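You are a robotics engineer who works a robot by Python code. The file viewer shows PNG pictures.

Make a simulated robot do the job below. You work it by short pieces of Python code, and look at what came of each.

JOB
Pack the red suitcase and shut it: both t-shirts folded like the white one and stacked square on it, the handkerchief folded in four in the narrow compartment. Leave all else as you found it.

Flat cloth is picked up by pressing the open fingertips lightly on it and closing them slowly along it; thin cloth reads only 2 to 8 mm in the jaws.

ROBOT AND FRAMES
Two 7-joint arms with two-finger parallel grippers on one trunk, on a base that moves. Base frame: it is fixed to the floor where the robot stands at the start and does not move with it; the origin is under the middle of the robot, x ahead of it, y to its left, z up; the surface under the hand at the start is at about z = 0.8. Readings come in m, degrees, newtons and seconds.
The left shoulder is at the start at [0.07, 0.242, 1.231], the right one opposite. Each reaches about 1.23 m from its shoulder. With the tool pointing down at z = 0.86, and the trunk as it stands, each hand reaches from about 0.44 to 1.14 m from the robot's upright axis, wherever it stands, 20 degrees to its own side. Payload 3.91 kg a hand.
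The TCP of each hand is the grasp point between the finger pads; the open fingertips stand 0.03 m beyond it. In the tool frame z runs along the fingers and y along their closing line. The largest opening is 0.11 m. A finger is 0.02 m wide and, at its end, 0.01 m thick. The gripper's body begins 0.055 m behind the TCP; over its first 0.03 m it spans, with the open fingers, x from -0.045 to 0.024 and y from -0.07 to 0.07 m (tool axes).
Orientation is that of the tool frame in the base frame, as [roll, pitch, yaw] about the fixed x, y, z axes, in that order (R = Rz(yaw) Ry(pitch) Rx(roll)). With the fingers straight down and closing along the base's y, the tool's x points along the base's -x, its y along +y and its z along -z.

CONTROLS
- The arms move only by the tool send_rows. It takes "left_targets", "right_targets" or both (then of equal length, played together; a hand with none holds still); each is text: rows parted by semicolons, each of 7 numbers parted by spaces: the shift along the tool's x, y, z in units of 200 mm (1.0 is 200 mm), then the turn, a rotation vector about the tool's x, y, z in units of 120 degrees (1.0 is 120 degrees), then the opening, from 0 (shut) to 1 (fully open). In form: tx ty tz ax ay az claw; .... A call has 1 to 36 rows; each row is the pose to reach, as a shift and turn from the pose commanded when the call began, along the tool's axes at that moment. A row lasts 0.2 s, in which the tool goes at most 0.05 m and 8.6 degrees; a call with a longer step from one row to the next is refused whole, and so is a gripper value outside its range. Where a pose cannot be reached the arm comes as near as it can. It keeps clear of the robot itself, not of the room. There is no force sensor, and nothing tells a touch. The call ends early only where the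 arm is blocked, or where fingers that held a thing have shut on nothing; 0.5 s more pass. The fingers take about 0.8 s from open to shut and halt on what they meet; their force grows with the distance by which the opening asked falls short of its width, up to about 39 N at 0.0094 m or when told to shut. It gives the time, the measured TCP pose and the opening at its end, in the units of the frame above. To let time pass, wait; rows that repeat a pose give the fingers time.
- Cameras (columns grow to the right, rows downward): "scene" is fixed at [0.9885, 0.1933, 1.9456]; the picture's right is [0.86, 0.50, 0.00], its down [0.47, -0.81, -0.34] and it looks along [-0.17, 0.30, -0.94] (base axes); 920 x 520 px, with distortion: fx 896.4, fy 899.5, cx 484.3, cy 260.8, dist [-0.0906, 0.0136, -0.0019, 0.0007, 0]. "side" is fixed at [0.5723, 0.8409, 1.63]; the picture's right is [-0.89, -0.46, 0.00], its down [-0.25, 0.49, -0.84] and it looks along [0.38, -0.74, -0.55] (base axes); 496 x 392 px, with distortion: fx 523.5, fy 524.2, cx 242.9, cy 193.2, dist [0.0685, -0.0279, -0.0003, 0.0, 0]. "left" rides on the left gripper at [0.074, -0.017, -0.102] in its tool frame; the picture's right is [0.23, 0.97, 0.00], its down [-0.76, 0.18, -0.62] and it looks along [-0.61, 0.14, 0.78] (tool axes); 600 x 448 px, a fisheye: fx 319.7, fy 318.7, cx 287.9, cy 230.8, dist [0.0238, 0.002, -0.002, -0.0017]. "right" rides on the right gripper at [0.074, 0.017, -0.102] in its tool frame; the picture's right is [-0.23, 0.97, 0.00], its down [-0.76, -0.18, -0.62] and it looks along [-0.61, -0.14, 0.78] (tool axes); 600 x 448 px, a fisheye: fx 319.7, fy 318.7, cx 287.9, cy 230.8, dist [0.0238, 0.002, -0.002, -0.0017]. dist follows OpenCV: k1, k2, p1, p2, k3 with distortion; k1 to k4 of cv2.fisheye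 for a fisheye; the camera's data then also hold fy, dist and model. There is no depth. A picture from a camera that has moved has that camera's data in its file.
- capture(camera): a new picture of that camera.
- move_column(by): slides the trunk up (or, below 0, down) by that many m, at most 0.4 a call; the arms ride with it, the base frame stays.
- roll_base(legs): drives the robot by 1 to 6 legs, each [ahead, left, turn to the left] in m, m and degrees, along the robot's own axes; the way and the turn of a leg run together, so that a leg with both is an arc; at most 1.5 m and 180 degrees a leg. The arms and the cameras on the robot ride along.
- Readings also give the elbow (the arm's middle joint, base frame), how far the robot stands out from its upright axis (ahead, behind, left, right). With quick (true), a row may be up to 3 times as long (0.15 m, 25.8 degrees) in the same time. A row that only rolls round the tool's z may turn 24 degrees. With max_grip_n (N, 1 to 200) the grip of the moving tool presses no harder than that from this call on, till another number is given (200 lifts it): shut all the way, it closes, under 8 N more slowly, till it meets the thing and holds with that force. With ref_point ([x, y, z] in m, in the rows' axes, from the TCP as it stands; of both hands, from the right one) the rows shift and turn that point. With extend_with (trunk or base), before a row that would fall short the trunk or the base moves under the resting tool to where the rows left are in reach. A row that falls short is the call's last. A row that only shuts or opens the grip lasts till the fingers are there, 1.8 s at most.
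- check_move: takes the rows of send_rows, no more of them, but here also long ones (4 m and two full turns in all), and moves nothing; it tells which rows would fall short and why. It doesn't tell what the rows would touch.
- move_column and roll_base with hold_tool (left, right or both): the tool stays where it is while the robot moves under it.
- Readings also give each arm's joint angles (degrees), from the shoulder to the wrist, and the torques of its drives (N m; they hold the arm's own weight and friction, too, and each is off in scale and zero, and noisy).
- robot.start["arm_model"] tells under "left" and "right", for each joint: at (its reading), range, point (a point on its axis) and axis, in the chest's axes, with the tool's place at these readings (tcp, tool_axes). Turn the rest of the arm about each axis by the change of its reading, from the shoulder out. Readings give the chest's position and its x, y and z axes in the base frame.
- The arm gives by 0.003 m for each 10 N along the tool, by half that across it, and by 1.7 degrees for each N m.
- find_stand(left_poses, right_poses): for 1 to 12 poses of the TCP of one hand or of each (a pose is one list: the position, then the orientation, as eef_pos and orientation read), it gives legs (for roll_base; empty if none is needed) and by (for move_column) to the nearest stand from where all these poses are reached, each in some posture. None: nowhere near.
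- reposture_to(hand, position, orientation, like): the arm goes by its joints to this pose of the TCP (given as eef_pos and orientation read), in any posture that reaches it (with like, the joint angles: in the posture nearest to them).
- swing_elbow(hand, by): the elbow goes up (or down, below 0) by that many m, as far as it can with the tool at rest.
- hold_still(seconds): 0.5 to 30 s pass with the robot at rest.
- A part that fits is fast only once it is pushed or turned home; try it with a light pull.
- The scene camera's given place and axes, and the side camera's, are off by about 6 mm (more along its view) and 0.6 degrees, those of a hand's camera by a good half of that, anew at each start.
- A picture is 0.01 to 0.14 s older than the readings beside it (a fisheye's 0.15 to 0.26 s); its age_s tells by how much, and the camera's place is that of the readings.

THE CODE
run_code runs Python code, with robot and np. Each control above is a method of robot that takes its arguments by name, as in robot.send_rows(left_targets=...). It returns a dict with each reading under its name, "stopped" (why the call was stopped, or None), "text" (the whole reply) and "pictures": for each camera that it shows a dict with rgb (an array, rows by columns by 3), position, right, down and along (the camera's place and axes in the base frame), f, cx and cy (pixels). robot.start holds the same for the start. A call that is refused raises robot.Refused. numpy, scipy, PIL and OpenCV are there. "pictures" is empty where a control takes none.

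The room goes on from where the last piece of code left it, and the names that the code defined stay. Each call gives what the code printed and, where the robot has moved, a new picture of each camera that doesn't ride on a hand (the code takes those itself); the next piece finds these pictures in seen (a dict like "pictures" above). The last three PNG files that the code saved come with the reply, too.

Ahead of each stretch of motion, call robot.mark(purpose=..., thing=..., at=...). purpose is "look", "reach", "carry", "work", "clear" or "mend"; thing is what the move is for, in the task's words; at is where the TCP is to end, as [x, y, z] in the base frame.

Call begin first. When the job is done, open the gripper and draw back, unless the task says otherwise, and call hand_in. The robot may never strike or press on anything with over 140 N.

Request:
begin()

```text
The code runs in /workdir/runs/start0.
t: 0.0
left_eef_pos: [0.6567, 0.5227, 1.1964]
left_orientation: [-180.0, -0.1, -179.9]
left_gripper_width: 0.11
left_joint angles: [124.9, 76.0, -112.1, 110.0, 101.4, -98.1, 33.3]
left_joint torques: [26.64, -23.55, 15.71, -3.14, -0.23, 0.11, 0.24]
left_elbow: [0.213, 0.759, 1.314]
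right_eef_pos: [0.7398, -0.0201, 1.2587]
right_orientation: [-179.9, 0.0, -179.9]
right_gripper_width: 0.11
right_joint angles: [106.8, 29.9, -87.3, 99.7, -74.1, 98.0, -108.7]
right_joint torques: [46.64, 0.77, 18.81, -1.6, -0.31, -0.25, -0.14]
right_elbow: [0.536, -0.48, 1.374]
trunk travel left (down, up): [-0.676, 0.264]
robot x, y, heading: [-0.0028, 0.0003, 0.2]
stands out: [0.8, 0.27, 0.85, 0.55]
chest position: [0.0108, 0.0038, 1.2305]
chest axes: [[1.0, -0.0002, -0.0088], [0.0001, 1.0, -0.0031], [0.0088, 0.0031, 1.0]]
at 0 s; pictures: scene, side
```

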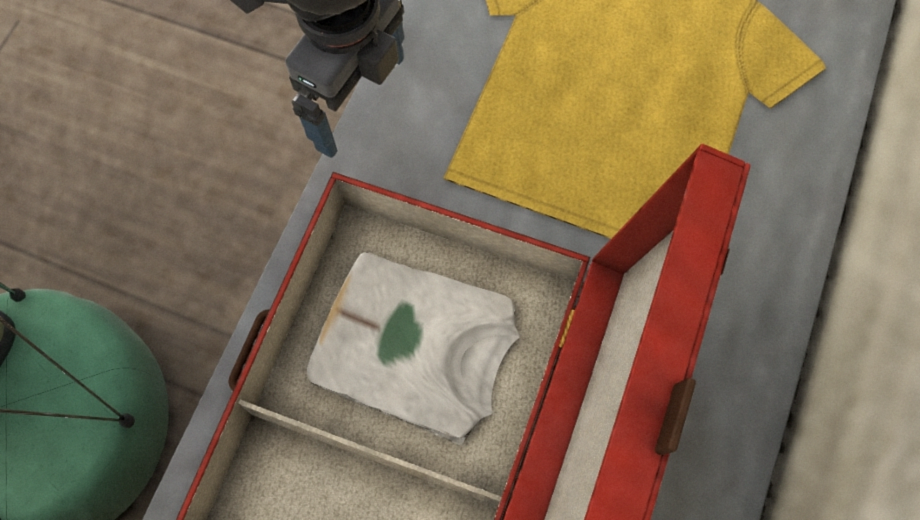

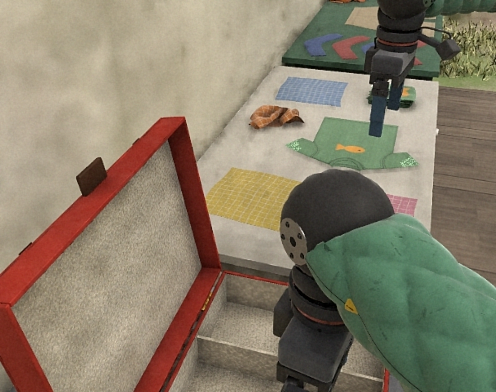

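```python
from PIL import Image
import cv2, json
print(robot.start.keys())
for k,v in robot.start.items():
    if k not in ('pictures','text'): print(k, v)
P={}
for c in ['scene','side','left','right']:
    r=robot.capture(camera=c)
    p=r['pictures'][c]
    P[c]=p
    print(c,{k:v for k,v in p.items() if k!='rgb'})
def save(p,name,s=2):
    im=Image.fromarray(p['rgb'] if isinstance(p,dict) else p)
    im=im.resize((int(im.width*s),int(im.height*s)),Image.LANCZOS); im.save(name)
save(P['side'],'side.png',2.5);save(P['left'],'left.png');save(P['right'],'right.png')
```

```text
dict_keys(['stopped', 'text', 't', 'left_eef_pos', 'left_orientation', 'left_gripper_width', 'left_joint angles', 'left_joint torques', 'left_elbow', 'right_eef_pos', 'right_orientation', 'right_gripper_width', 'right_joint angles', 'right_joint torques', 'right_elbow', 'trunk travel left (down, up)', 'robot x, y, heading', 'stands out', 'chest position', 'chest axes', 'pictures', 'arm_model'])
stopped None
t 0.0
left_eef_pos [0.6567, 0.5227, 1.1964]
left_orientation [-180.0, -0.1, -179.9]
left_gripper_width 0.11
left_joint angles [124.9, 76.0, -112.1, 110.0, 101.4, -98.1, 33.3]
left_joint torques [26.64, -23.55, 15.71, -3.14, -0.23, 0.11, 0.24]
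left_elbow [0.213, 0.759, 1.314]
right_eef_pos [0.7398, -0.0201, 1.2587]
right_orientation [-179.9, 0.0, -179.9]
right_gripper_width 0.11
right_joint angles [106.8, 29.9, -87.3, 99.7, -74.1, 98.0, -108.7]
right_joint torques [46.64, 0.77, 18.81, -1.6, -0.31, -0.25, -0.14]
right_elbow [0.536, -0.48, 1.374]
trunk travel left (down, up) [-0.676, 0.264]
robot x, y, heading [-0.0028, 0.0003, 0.2]
stands out [0.8, 0.27, 0.85, 0.55]
chest position [0.0108, 0.0038, 1.2305]
chest axes [[1.0, -0.0002, -0.0088], [0.0001, 1.0, -0.0031], [0.0088, 0.0031, 1.0]]
arm_model {'left': {'at': [124.92, 75.97, -112.08, 110.02, 101.36, -98.12, 33.32], 'range': [[-66.0, 170.0], [-23.0, 147.0], [-147.0, 147.0], [2.0, 144.0], [-164.0, 164.0], [-115.0, 115.0], [-172.0, 172.0]], 'point': [[0.0591, 0.152, 0.0017], [0.0591, 0.2387, 0.002], [0.0912, 0.396, 0.0253], [0.2013, 0.7547, 0.0876], [0.3521, 0.6988, 0.1196], [0.6323, 0.5143, 0.1712], [0.6332, 0.5146, 0.1162]], 'axis': [[0.0, -1.0, -0.0031], [-0.5796, -0.0025, 0.8149], [-0.1975, -0.9697, -0.1436], [0.2399, 0.0942, -0.9662], [-0.8254, 0.5437, -0.152], [-0.5483, -0.8362, -0.0139], [-0.0166, -0.0057, 0.9998]], 'slides': [False, False, False, False, False, False, False], 'tcp': [0.6354, 0.5153, -0.0188], 'tool_axes': [[-0.9999, -0.001, -0.0166], [-0.0011, 1.0, 0.0056], [0.0166, 0.0057, -0.9998]]}, 'right': {'at': [106.82, 29.85, -87.34, 99.71, -74.06, 98.03, -108.75], 'range': [[-66.0, 170.0], [-23.0, 147.0], [-147.0, 147.0], [2.0, 144.0], [-164.0, 164.0], [-115.0, 115.0], [-172.0, 172.0]], 'point': [[0.0592, -0.1597, 0.0008], [0.0592, -0.2463, 0.0005], [0.1935, -0.3272, 0.0422], [0.524, -0.4838, 0.1466], [0.6075, -0.3469, 0.181], [0.7142, -0.0286, 0.2315], [0.7152, -0.0284, 0.1765]], 'axis': [[0.0, -1.0, -0.0031], [0.2978, 0.003, -0.9546], [0.828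, -0.4986, 0.2567], [-0.3195, -0.0432, 0.9466], [0.3146, 0.9375, 0.1489], [-0.9472, 0.3202, -0.015], [0.0172, 0.004, -0.9998]], 'slides': [False, False, False, False, False, False, False], 'tcp': [0.7175, -0.0279, 0.0416], 'tool_axes': [[-0.9999, -0.0012, -0.0172], [-0.0013, 1.0, 0.004], [0.0172, 0.004, -0.9998]]}}
scene {'position': array([0.9885, 0.1933, 1.9456]), 'right': array([0.8648, 0.502 , 0.    ]), 'down': array([ 0.4718, -0.8128, -0.3417]), 'along': array([-0.1715,  0.2955, -0.9398]), 'f': 896.4, 'cx': 484.3, 'cy': 260.8, 'fy': 899.5, 'dist': array([-0.0906,  0.0136, -0.0019,  0.0007,  0.    ]), 'model': 'radial', 'age_s': 0.044}
side {'position': array([0.5723, 0.8409, 1.63  ]), 'right': array([-0.8898, -0.4563,  0.    ]), 'down': array([-0.2498,  0.4871, -0.8369]), 'along': array([ 0.3818, -0.7447, -0.5474]), 'f': 523.5, 'cx': 242.9, 'cy': 193.2, 'fy': 524.2, 'dist': array([ 0.0685, -0.0279, -0.0003,  0.    ,  0.    ]), 'model': 'radial', 'age_s': 0.043}
left {'position': array([0.5819, 0.5047, 1.2979]), 'right': array([-2.292e-01,  9.733e-01, -1.000e-04]), 'down': array([0.7614, 0.1793, 0.623 ]), 'along': array([ 0.6064,  0.1427, -0.7822]), 'f': 319.7, 'cx': 287.9, 'cy': 230.8, 'fy': 318.7, 'dist': array([ 0.0238,  0.002 , -0.002 , -0.0017]), 'model': 'fisheye', 'age_s': 0.155}
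right {'position': array([ 0.6648, -0.0028,  1.3601]), 'right': array([ 0.225 ,  0.9744, -0.0015]), 'down': array([ 0.7617, -0.1749,  0.6239]), 'along': array([ 0.6076, -0.1414, -0.7815]), 'f': 319.7, 'cx': 287.9, 'cy': 230.8, 'fy': 318.7, 'dist': array([ 0.0238,  0.002 , -0.002 , -0.0017]), 'model': 'fisheye', 'age_s': 0.23}
at 0 s; pictures: side.png, left.png, right.png
```

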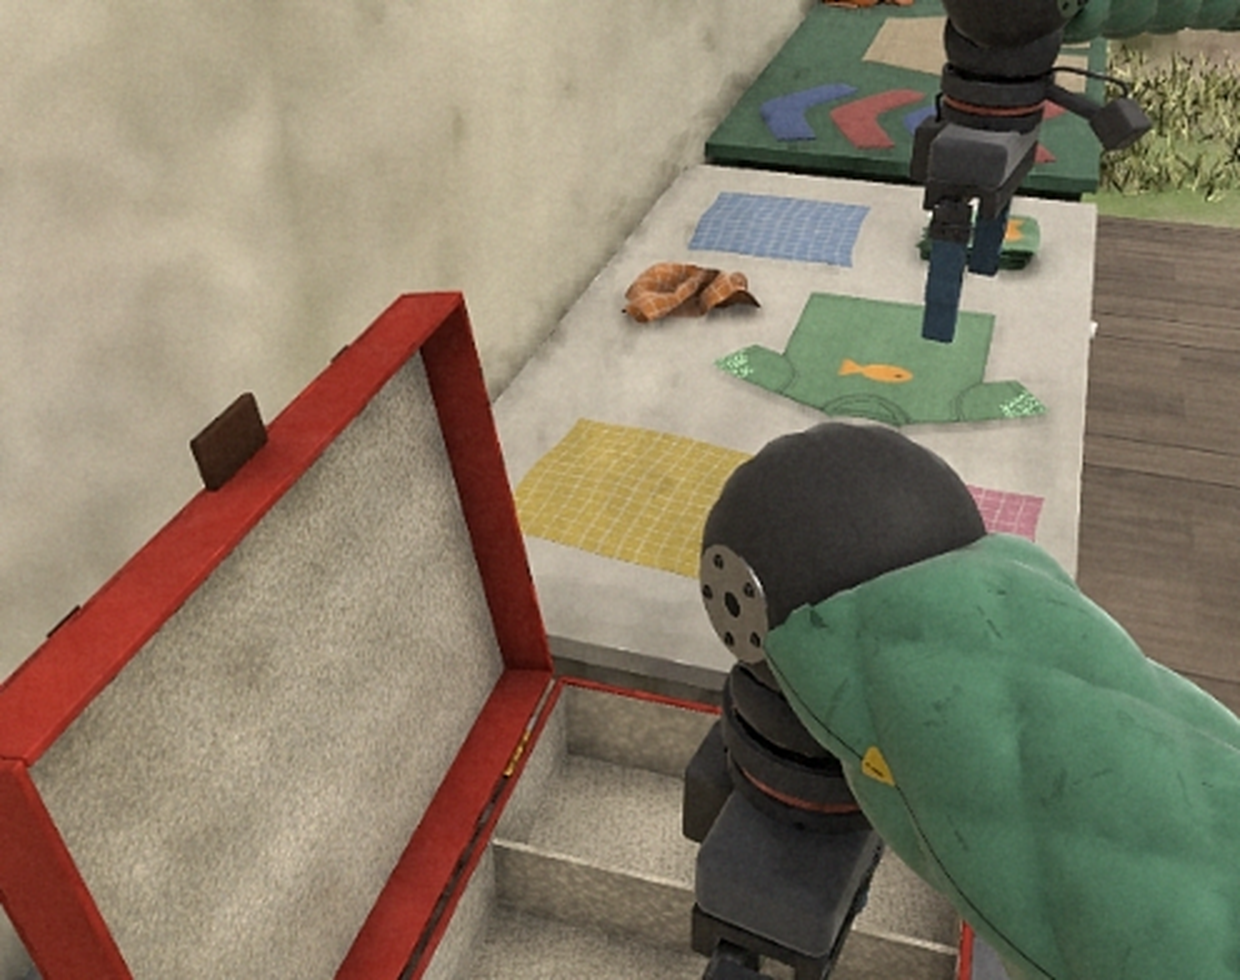

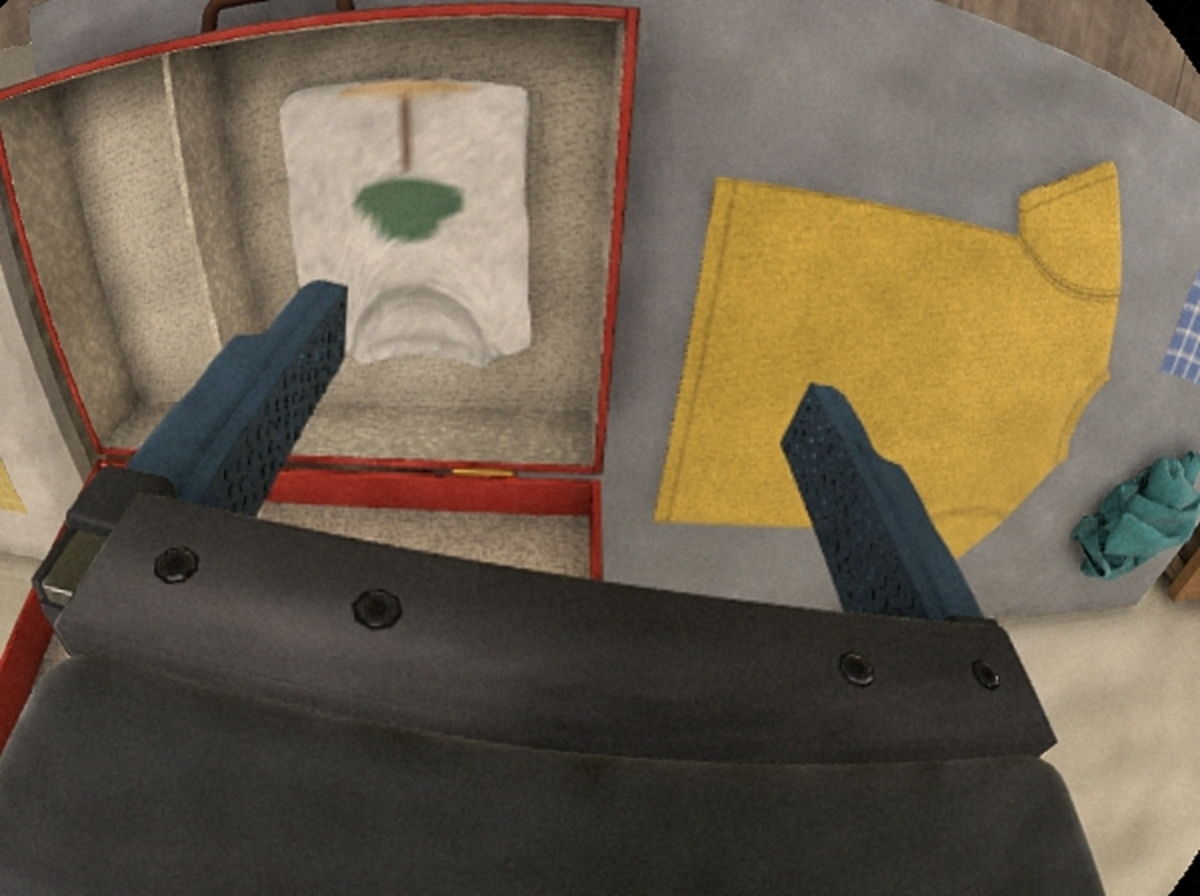

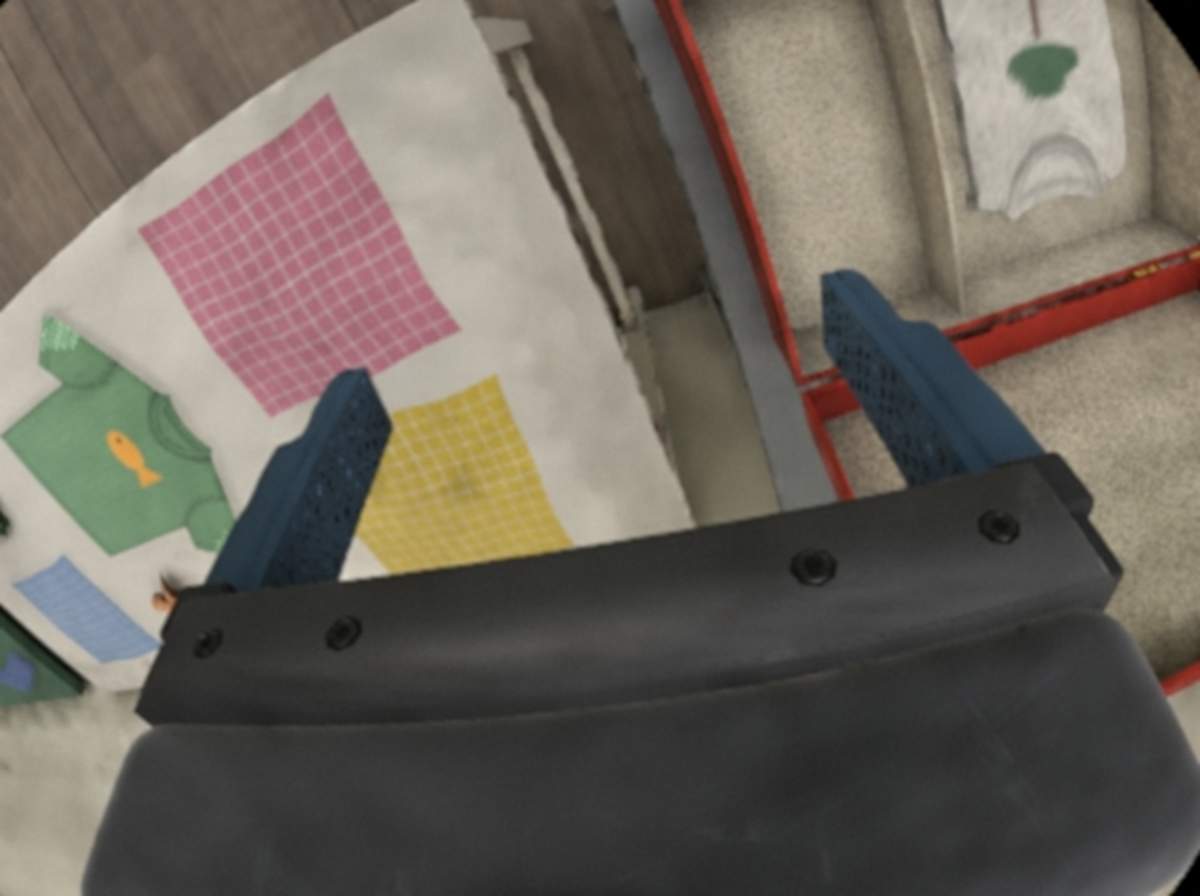

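```python
from scipy.spatial.transform import Rotation as Rot
def proj(p,X):
    X=np.asarray(X,float); sh=X.shape[:-1]; X=X.reshape(-1,3)
    d=X-p['position']
    x=d@p['right'];y=d@p['down'];z=d@p['along']
    D=p['dist']
    if p['model']=='fisheye':
        r=np.hypot(x,y)+1e-12; th=np.arctan2(r,z)
        thd=th*(1+D[0]*th**2+D[1]*th**4+D[2]*th**6+D[3]*th**8)
        u=p['f']*thd*x/r+p['cx']; v=p['fy']*thd*y/r+p['cy']
        u[th>1.4]=-1e4
    else:
        a=x/z;b=y/z;r2=a*a+b*b
        k=1+D[0]*r2+D[1]*r2**2+D[4]*r2**3
        u=p['f']*(a*k+2*D[2]*a*b+D[3]*(r2+2*a*a))+p['cx']
        v=p['fy']*(b*k+D[2]*(r2+2*b*b)+2*D[3]*a*b)+p['cy']
        u[(z<=0)|(r2>1.0)]=-1e4
    return np.stack([u,v],-1).reshape(sh+(2,))
def ray(p,uv):
    K=np.array([[p['f'],0,p['cx']],[0,p['fy'],p['cy']],[0,0,1]])
    pts=np.array(uv,float).reshape(-1,1,2)
    if p['model']=='fisheye':
        n=cv2.fisheye.undistortPoints(pts,K,np.array(p['dist'][:4]))
    else:
        n=cv2.undistortPoints(pts,K,np.array(p['dist']))
    n=n.reshape(-1,2)
    d=n[:,:1]*p['right']+n[:,1:]*p['down']+p['along']
    return d/np.linalg.norm(d,axis=1,keepdims=True)
def bp(p,uv,z):
    d=ray(p,uv); t=(z-p['position'][2])/d[:,2]
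    return p['position']+t[:,None]*d
def tri(obs):
    A=np.zeros((3,3));b=np.zeros(3)
    for p,uv in obs:
        d=ray(p,uv)[0];M=np.eye(3)-np.outer(d,d);A+=M;b+=M@p['position']
    X=np.linalg.solve(A,b)
    return X,[np.round(proj(p,X)-np.array(uv),1) for p,uv in obs]
def ortho(p,z,x0,x1,y0,y1,res=0.001,grid=0.05,name=None):
    # picture: up = +x, left = +y
    xs=np.arange(x1,x0,-res); ys=np.arange(y1,y0,-res)
    X,Y=np.meshgrid(xs,ys,indexing='ij')
    uv=proj(p,np.stack([X,Y,np.full_like(X,z)],-1)).astype(np.float32)
    im=cv2.remap(p['rgb'],uv[...,0],uv[...,1],cv2.INTER_CUBIC)
    if grid:
        ov=im.copy()
        for g in np.arange(np.ceil(x0/grid)*grid,x1,grid):
            r=int(round((x1-g)/res)); cv2.line(ov,(0,r),(im.shape[1],r),(255,255,255),1)
        for g in np.arange(np.ceil(y0/grid)*grid,y1,grid):
            c=int(round((y1-g)/res)); cv2.line(ov,(c,0),(c,im.shape[0]),(255,255,255),1)
        im=cv2.addWeighted(ov,0.25,im,0.75,0)
        for g in np.arange(np.ceil(x0/grid)*grid,x1,grid):
            r=int(round((x1-g)/res)); cv2.putText(im,'%.2f'%g,(2,r+4),0,0.4,(0,255,255),1)
        for g in np.arange(np.ceil(y0/grid)*grid,y1,grid):
            c=int(round((y1-g)/res)); cv2.putText(im,'%.2f'%g,(c-14,12),0,0.4,(0,255,255),1)
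    if name: Image.fromarray(im).save(name)
    return im
ortho(P['scene'],0.8,0.35,1.35,-0.1,1.1,name='o1.png')
ortho(P['left'],0.8,0.35,1.45,-0.1,1.9,res=0.0015,grid=0.1,name='o2.png')
save(P['scene'],'scene.png',1.8)
```

```text
at 0 s; pictures: o1.png, o2.png, scene.png
```

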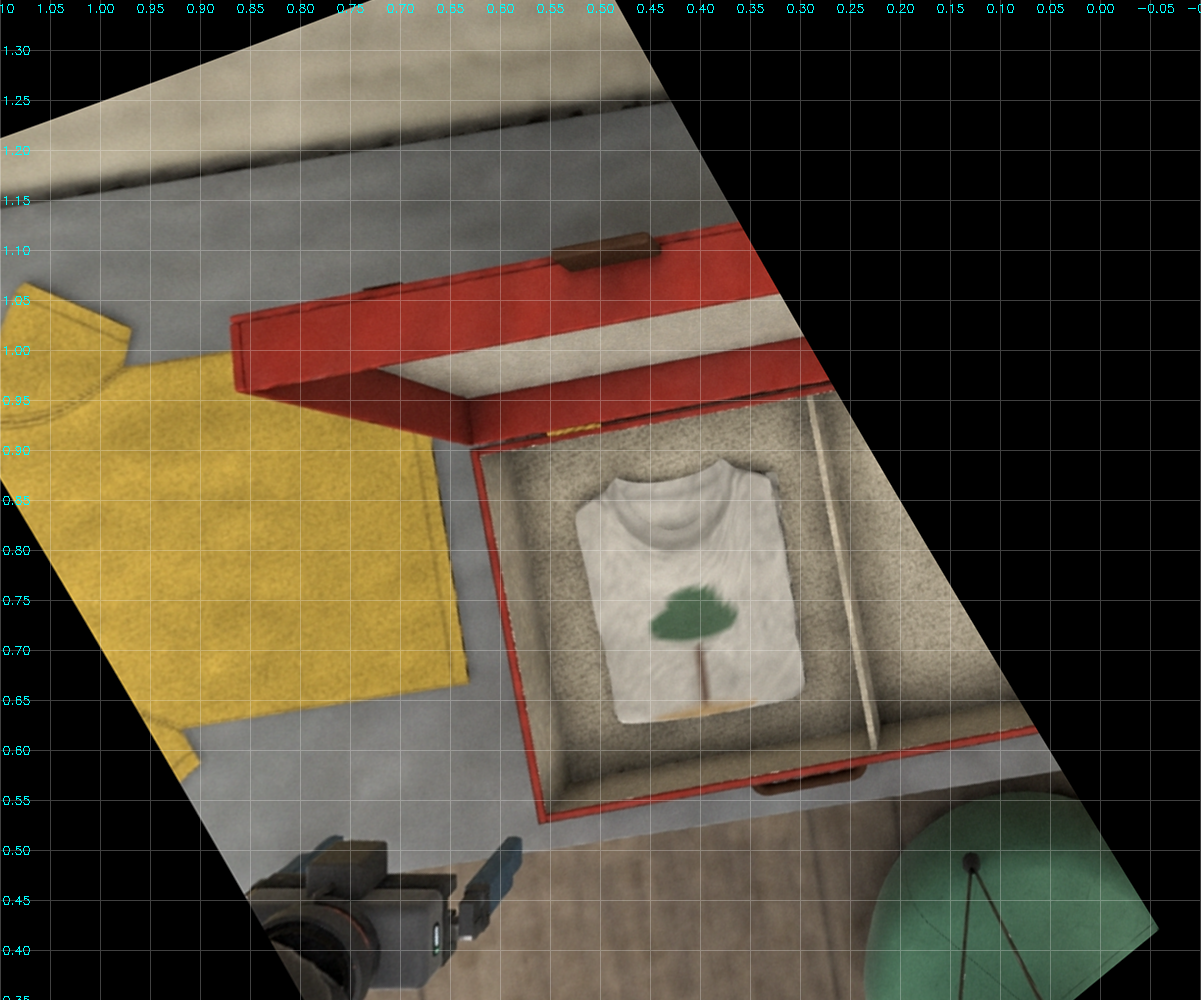

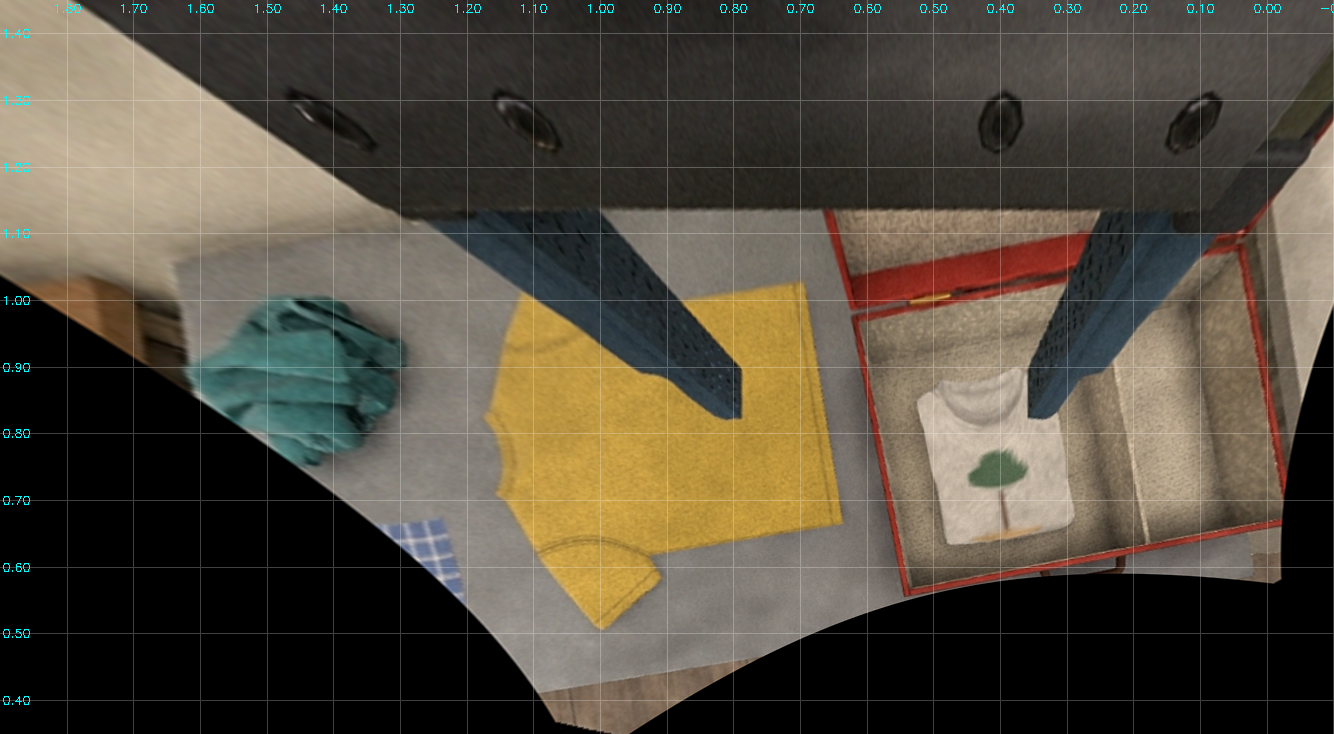

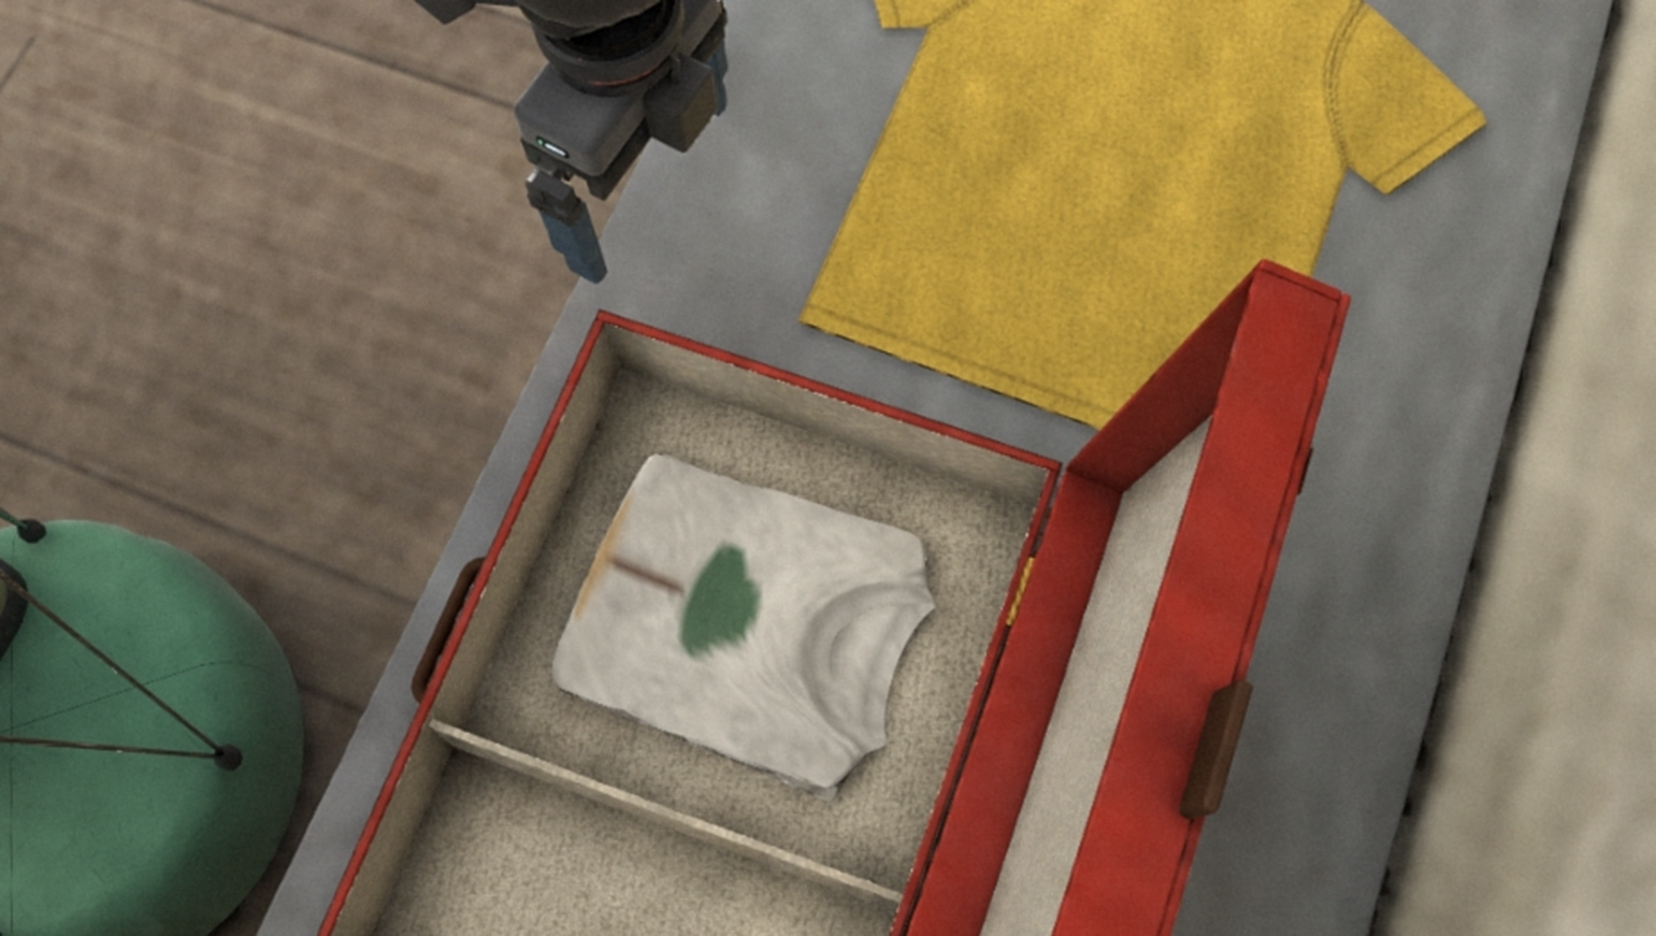

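```python
S,SD,L0,R0=P['scene'],P['side'],P['left'],P['right']
def h(u,v,s): return ((u+0.5)/s-0.5,(v+0.5)/s-0.5)
pts={
'rimFL':[(S,h(599,311,1.8)),(L0,h(639,8,2))],
'rimBL':[(S,h(1062,464,1.8)),(L0,h(603,472,2))],
'hemN':[(S,h(800,321,1.8)),(L0,h(717,177,2))],
'armpitN':[(S,h(925,30,1.8)),(L0,h(1019,236,2))],
'slvN':[(S,h(882,28,1.8)),(L0,h(1019,196,2))],
'divF':[(S,h(433,724,1.8)),(L0,h(165,55,2))],
'rimBR':[(L0,h(99,455,2)),(R0,h(798,386,2)),(SD,h(555,679,2.5))],
'lidTL':[(S,h(1263,260,1.8)),(SD,h(24,760,2.5))],
'tabL':[(S,h(1234,684,1.8)),(SD,h(208,490,2.5))],
'wcolL':[(S,h(934,607,1.8)),(L0,h(485,366,2)),(R0,h(1100,190,2))],
'wFL':[(S,h(655,455,1.8)),(L0,h(527,88,2))],
'tree':[(S,h(720,602,1.8)),(L0,h(408,206,2)),(R0,h(1042,68,2))],
}
TH=np.radians(9.3)
def ab(X):
    X=np.asarray(X,float); c,s=np.cos(TH),np.sin(TH)
    return np.stack([X[...,0]*c+X[...,1]*s,-X[...,0]*s+X[...,1]*c,X[...,2]],-1)
def xy(A):
    A=np.asarray(A,float); c,s=np.cos(TH),np.sin(TH)
    return np.stack([A[...,0]*c-A[...,1]*s,A[...,0]*s+A[...,1]*c,A[...,2]],-1)
np.set_printoptions(precision=4,suppress=True,linewidth=150)
for k,o in pts.items():
    X,e=tri(o); print(k,X,ab(X),e)
def crop(p,u0,v0,u1,v1,s,name):
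    im=Image.fromarray(p['rgb'][v0:v1,u0:u1]); im.resize((int(im.width*s),int(im.height*s)),Image.BICUBIC).save(name)
crop(S,280,230,540,460,4.5,'c1.png')
crop(L0,120,20,290,200,6,'c2.png')
crop(L0,490,100,600,310,5,'c3.png')
```

```text
rimFL [0.5588 0.5369 0.8762] [0.6382 0.4396 0.8762] [array([ 1. , -0.4]), array([-0.8, -0.9])]
rimBL [0.9081 0.6017 0.8822] [0.9934 0.447  0.8822] [array([ 1.5, -2. ]), array([-1.6, -0.9])]
hemN [0.6666 0.6373 0.7912] [0.7608 0.5212 0.7912] [array([ 1., -1.]), array([-1. , -0.7])]
armpitN [0.6188 0.9189 0.804 ] [0.7592 0.8069 0.804 ] [array([ 0.1, -3.5]), array([-2.7, -0.3])]
slvN [0.5852 0.9049 0.7981] [0.7237 0.7984 0.7981] [array([ 0.1, -2.7]), array([-2.1, -0.2])]
divF [0.6278 0.2246 0.8707] [0.6559 0.1202 0.8707] [array([0.9, 0. ]), array([-0.4, -0.6])]
rimBR [0.9899 0.1247 0.8934] [ 0.9971 -0.0369  0.8934] [array([-0.3, -1.3]), array([0.6, 1.1]), array([-0.2,  0.1])]
lidTL [0.9678 0.6028 1.2392] [1.0525 0.4385 1.2392] [array([-5. ,  1.6]), array([-4.8, -0.3])]
tabL [1.047  0.4073 1.2325] [1.0991 0.2327 1.2325] [array([-6.3,  1.2]), array([-3.9, -0.4])]
wcolL [0.8661 0.4883 0.8198] [0.9336 0.342  0.8198] [array([-1.9, -9.1]), array([-1.3, -0.7]), array([-3.3,  3.6])]
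wFL [0.6329 0.4798 0.8059] [0.7021 0.3712 0.8059] [array([ 0.2, -0. ]), array([-0.1, -0.1])]
tree [0.7365 0.4078 0.8211] [0.7927 0.2834 0.8211] [array([-0.3, -3.2]), array([-0.7, -0.3]), array([-1.2,  1.3])]
at 0 s; pictures: c1.png, c2.png, c3.png
```

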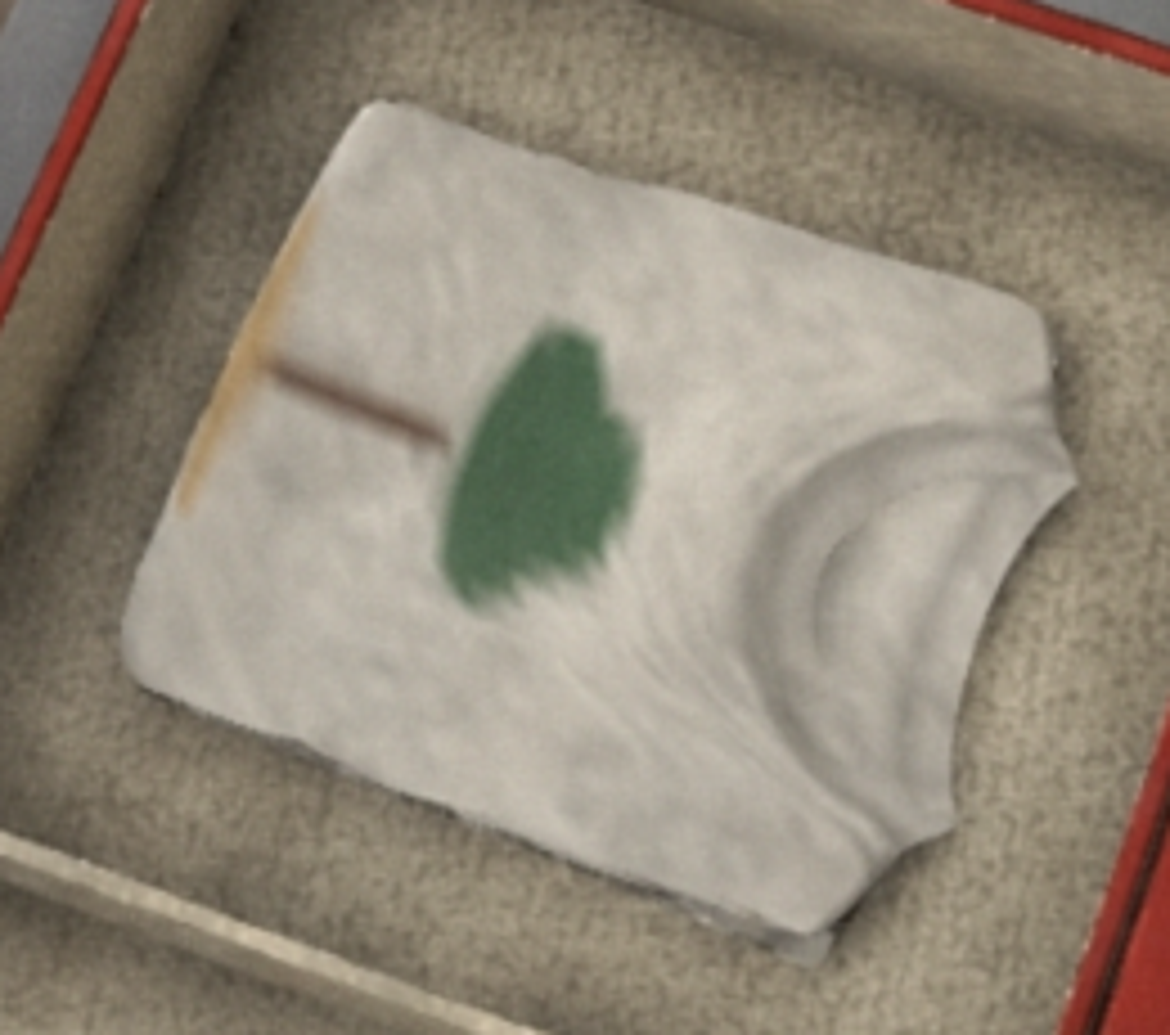

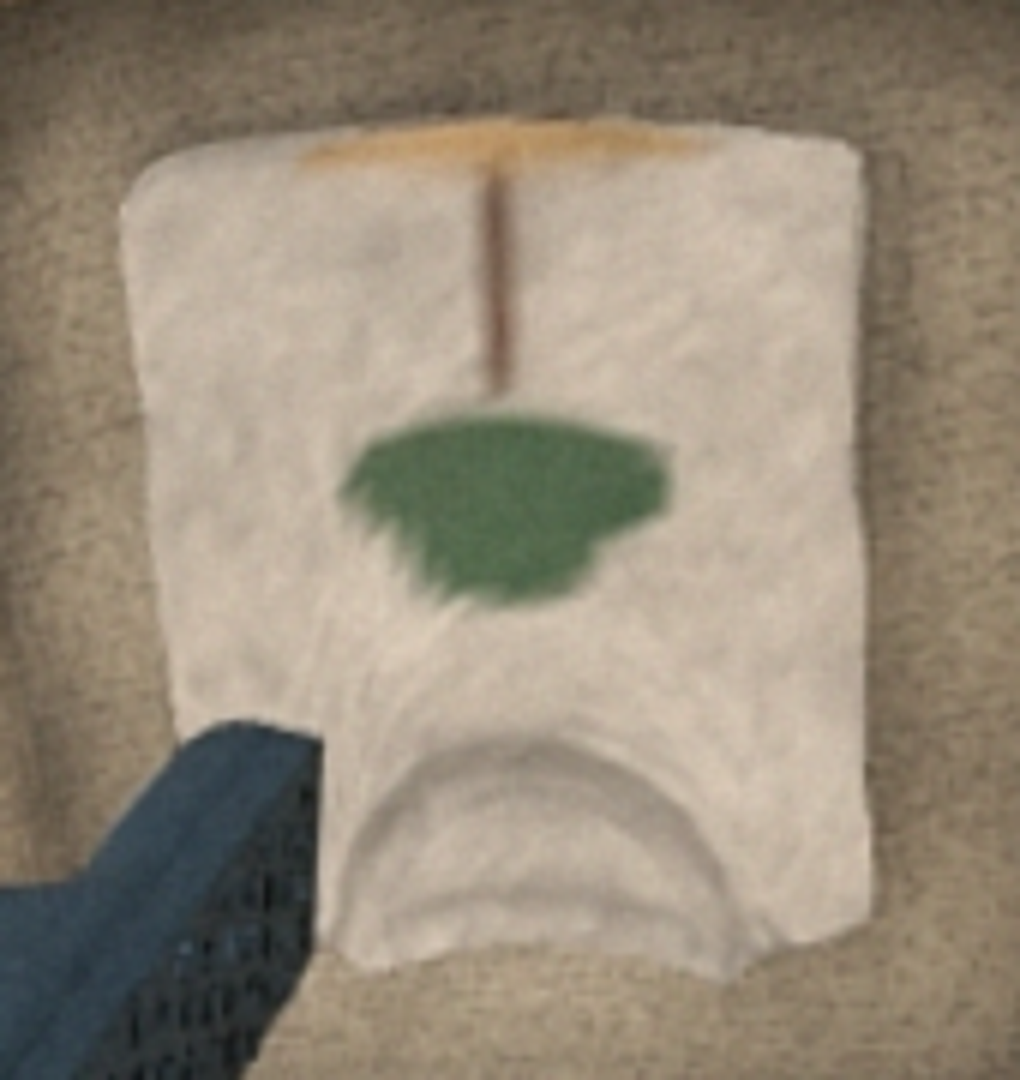

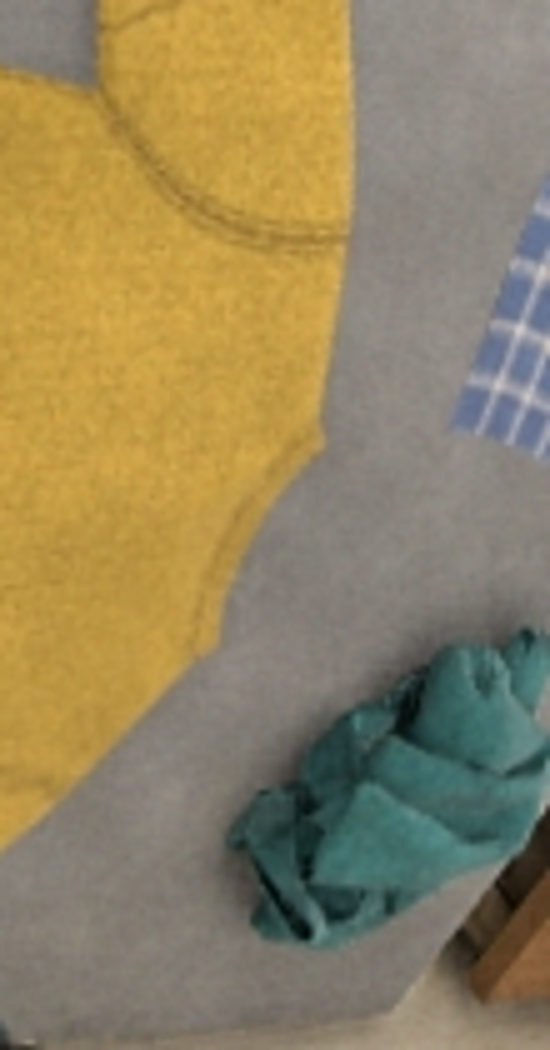

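```python
import pickle
LAST={'r':robot.start}
def pose_of(r,hand):
    return np.array(r[hand+'_eef_pos'],float), Rot.from_euler('xyz',r[hand+'_orientation'],degrees=True).as_matrix()
CMD={}; OPEN={'left':1.0,'right':1.0}
def sync(r,hands=('left','right')):
    LAST['r']=r
    for hd in hands: CMD[hd]=pose_of(r,hd)
def report(r):
    for hd in ('left','right'):
        p,R=pose_of(r,hd)
        print(hd,'tip',ab(p+0.03*R[:,2]),'z-axis',ab(R[:,2]).round(2),'w',r[hd+'_gripper_width'],'err',(p-CMD[hd][0]).round(4),'elbow',ab(np.array(r[hd+'_elbow'])).round(2),'q',r[hd+'_joint angles'])
    print('t',r['t'],'stopped',r['stopped'],'base',r['robot x, y, heading'],'chest z',r['chest position'][2])
def goto_stand(a,b,head=np.degrees(TH),**kw):
    x,y,hd=LAST['r']['robot x, y, heading']
    T=xy([a,b,0])[:2]-np.array([x,y]); h0=np.radians(hd); th=np.radians(head-hd)
    d=np.array([[np.cos(h0),np.sin(h0)],[-np.sin(h0),np.cos(h0)]])@T
    if abs(th)>1e-3:
        J=np.array([[np.sin(th)/th,-(1-np.cos(th))/th],[(1-np.cos(th))/th,np.sin(th)/th]]); d=np.linalg.solve(J,d)
    r=robot.roll_base(legs=[[float(d[0]),float(d[1]),float(np.degrees(th))]],**kw)
    sync(r); report(r); return r
def cap(c):
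    r=robot.capture(camera=c); return r['pictures'][c]
sync(robot.start)
robot.mark(purpose='reach',thing='yellow t-shirt',at=[float(v) for v in xy([1.2,0.89,0.83])])
r=goto_stand(0.20,0.85)
print(r['text'])
L1=cap('left');R1=cap('right')
save(L1,'left.png');save(R1,'right.png')
```

```text
left tip [0.8475 1.3731 1.1664] z-axis [-0. -0. -1.] w 0.11 err [0. 0. 0.] elbow [0.4  1.6  1.31] q [125.0, 75.9, -112.0, 110.1, 101.5, -98.2, 33.5]
right tip [0.9379 0.8313 1.2287] z-axis [-0. -0. -1.] w 0.11 err [0. 0. 0.] elbow [0.74 0.37 1.37] q [106.8, 30.0, -87.3, 99.8, -74.0, 98.1, -108.8]
t 5.8 stopped None base [0.0616, 0.8653, 9.9] chest z 1.2304
t: 5.8
left_eef_pos: [0.6145, 1.4921, 1.1964]
left_orientation: [-179.9, -0.1, -169.9]
left_gripper_width: 0.11
left_joint angles: [125.0, 75.9, -112.0, 110.1, 101.5, -98.2, 33.5]
left_joint torques: [26.86, -22.73, 15.58, -3.1, -0.3, 0.12, 0.16]
left_elbow: [0.137, 1.647, 1.314]
right_eef_pos: [0.7913, 0.9721, 1.2587]
right_orientation: [-179.8, -0.1, -169.9]
right_gripper_width: 0.11
right_joint angles: [106.8, 30.0, -87.3, 99.8, -74.0, 98.1, -108.8]
right_joint torques: [47.75, -0.55, 19.79, -1.21, -0.07, -0.12, -0.07]
right_elbow: [0.67, 0.483, 1.374]
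trunk travel left (down, up): [-0.676, 0.264]
robot x, y, heading: [0.0616, 0.8653, 9.9]
stands out: [0.8, 0.27, 0.85, 0.55]
chest position: [0.0692, 0.8701, 1.2304]
chest axes: [[0.9847, 0.1742, -0.009], [-0.1743, 0.9847, -0.0044], [0.0081, 0.0059, 0.9999]]
at 6 s; pictures: scene, side, left.png, right.png
```

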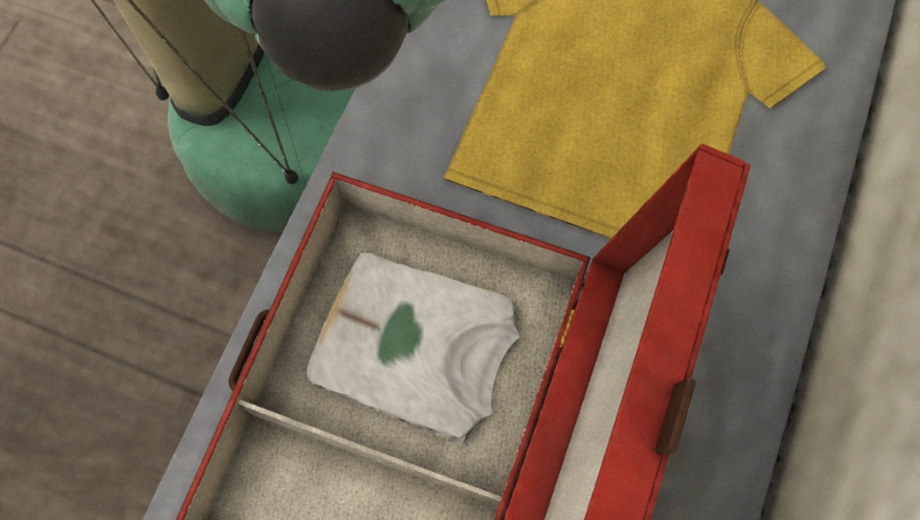

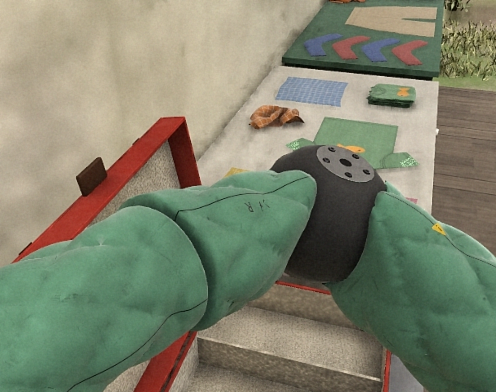

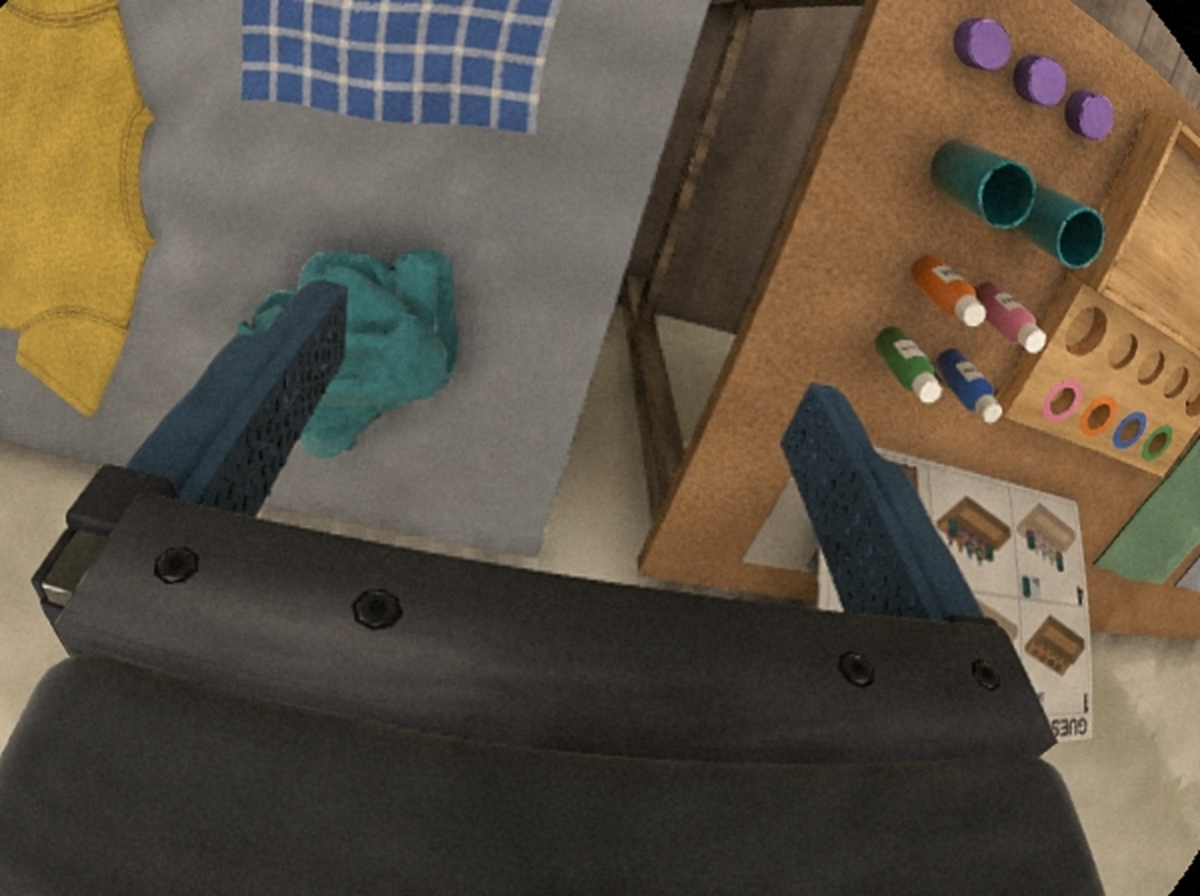

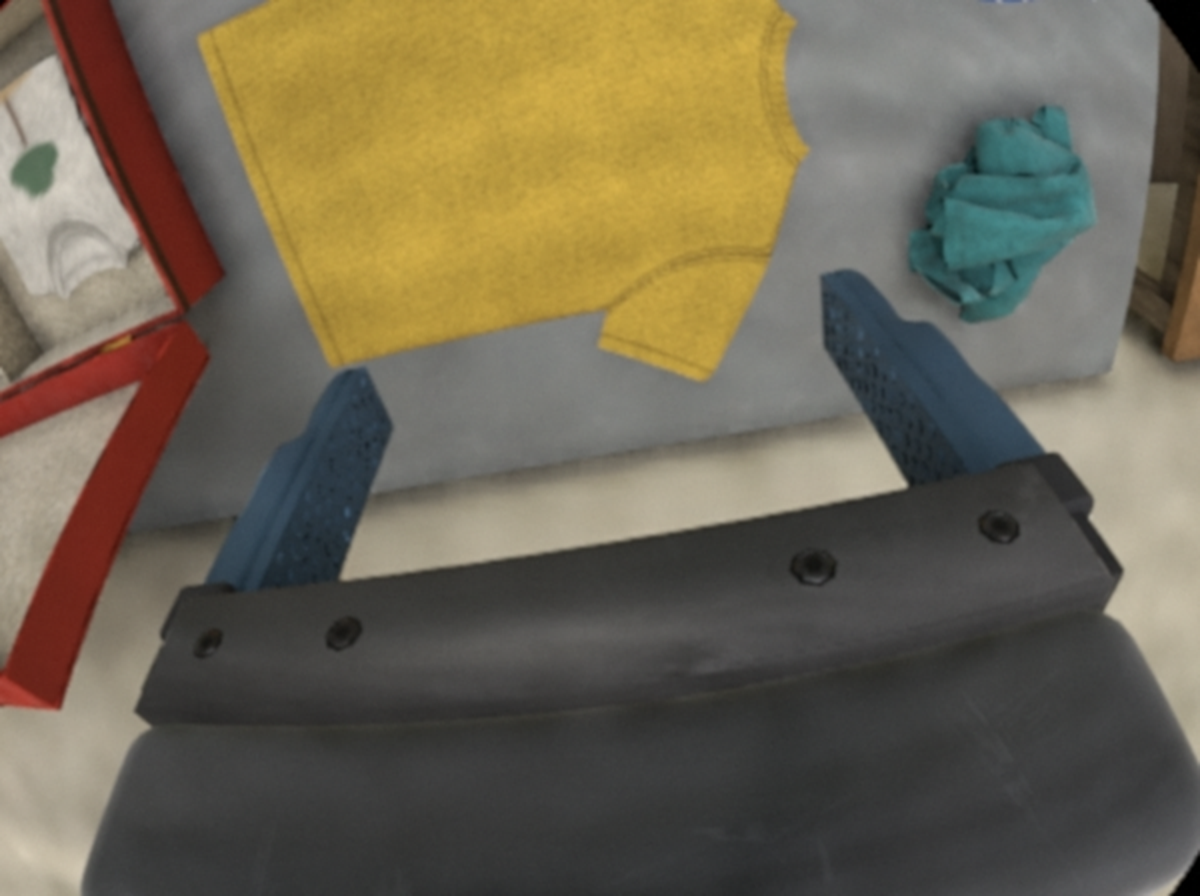

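```python
def orthoT(p,z,a0,a1,b0,b1,res=0.001,grid=0.05,name=None,marks=(),gain=1.0):
    As=np.arange(a1,a0,-res); Bs=np.arange(b1,b0,-res)
    A,B=np.meshgrid(As,Bs,indexing='ij')
    uv=proj(p,xy(np.stack([A,B,np.full_like(A,z)],-1))).astype(np.float32)
    im=cv2.remap(p['rgb'],uv[...,0],uv[...,1],cv2.INTER_CUBIC)
    if gain!=1: im=np.clip(im.astype(float)*gain,0,255).astype(np.uint8)
    if grid:
        ov=im.copy()
        ga=np.arange(np.ceil(a0/grid)*grid,a1,grid); gb=np.arange(np.ceil(b0/grid)*grid,b1,grid)
        for g in ga:
            r=int(round((a1-g)/res)); cv2.line(ov,(0,r),(im.shape[1],r),(255,255,255),1)
        for g in gb:
            c=int(round((b1-g)/res)); cv2.line(ov,(c,0),(c,im.shape[0]),(255,255,255),1)
        im=cv2.addWeighted(ov,0.2,im,0.8,0)
        for g in ga:
            r=int(round((a1-g)/res)); cv2.putText(im,'%.2f'%g,(2,r+4),0,0.4,(0,255,255),1)
        for g in gb:
            c=int(round((b1-g)/res)); cv2.putText(im,'%.2f'%g,(c-14,12),0,0.4,(0,255,255),1)
    for m in marks:
        cv2.circle(im,(int(round((b1-m[1])/res)),int(round((a1-m[0])/res))),4,(255,0,255),1)
    if name: Image.fromarray(im).save(name)
    return im
pts={
'colN':[(L0,h(1110,376,2)),(L1,h(153,118,2)),(R1,h(796,21,2))],
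'colF':[(L0,h(1066,461,2)),(L1,h(155,242,2)),(R1,h(808,151,2))],
'hemN':[(S,h(800,321,1.8)),(L0,h(717,177,2)),(R1,h(198,37,2))],
'hemF':[(L0,h(655,521,2)),(R1,h(331,367,2))],
'slvFtip':[(S,h(1488,124,1.8)),(L1,h(91,416,2)),(R1,h(707,381,2))],
'slvFlow':[(S,h(1387,194,1.8)),(L1,h(17,360,2)),(R1,h(598,346,2))],
'hk1':[(L0,h(1162,372,2)),(L1,h(241,99,2))],
'tabcorner':[(L0,h(1137,606,2)),(L1,h(539,556,2)),(R1,h(1112,372,2))],
'lidTL':[(S,h(1263,260,1.8)),(SD,h(24,760,2.5))],
}
for k,o in pts.items():
    X,e=tri(o); print(k,X,ab(X),e)
orthoT(R1,0.798,0.55,1.35,0.35,1.55,name='o1.png')
orthoT(L1,0.798,0.55,1.35,0.65,1.65,name='o2.png')
orthoT(L0,0.798,0.55,1.35,0.0,1.2,name='o3.png')
```

```text
colN [0.7063 1.1524 0.805 ] [0.8833 1.0231 0.805 ] [array([0.7, 0.4]), array([ 0.8, -0.9]), array([-1.2,  0.8])]
colF [0.8216 1.1695 0.8065] [0.9998 1.0213 0.8065] [array([ 1. , -1.3]), array([0. , 0.6]), array([-0.9,  1.5])]
hemN [0.6655 0.6377 0.7903] [0.7598 0.5218 0.7903] [array([ 0.5, -1.3]), array([-0.7, -1.3]), array([0.1, 1. ])]
hemF [1.0238 0.6978 0.7994] [1.1231 0.5232 0.7994] [array([ 0.8, -1.5]), array([-0.5,  1.7])]
slvFtip [1.0668 1.0848 0.7951] [1.2281 0.8982 0.7951] [array([-0.7, -4. ]), array([ 2.3, -0.3]), array([-3.9,  1.8])]
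slvFlow [1.0205 0.9753 0.7978] [1.1647 0.7976 0.7978] [array([-0.3, -2.7]), array([ 1.7, -1.1]), array([-2.5,  2.2])]
hk1 [0.6725 1.2329 0.8079] [0.8629 1.108  0.8079] [array([-0.1,  0.2]), array([ 0.1, -0.3])]
tabcorner [1.0468 1.6304 0.8063] [1.2966 1.4398 0.8063] [array([ 0.5, -1.3]), array([-0.4,  0.9]), array([-0.2,  1.1])]
lidTL [0.9678 0.6028 1.2392] [1.0525 0.4385 1.2392] [array([-5. ,  1.6]), array([-4.8, -0.3])]
at 6 s; pictures: o1.png, o2.png, o3.png
```

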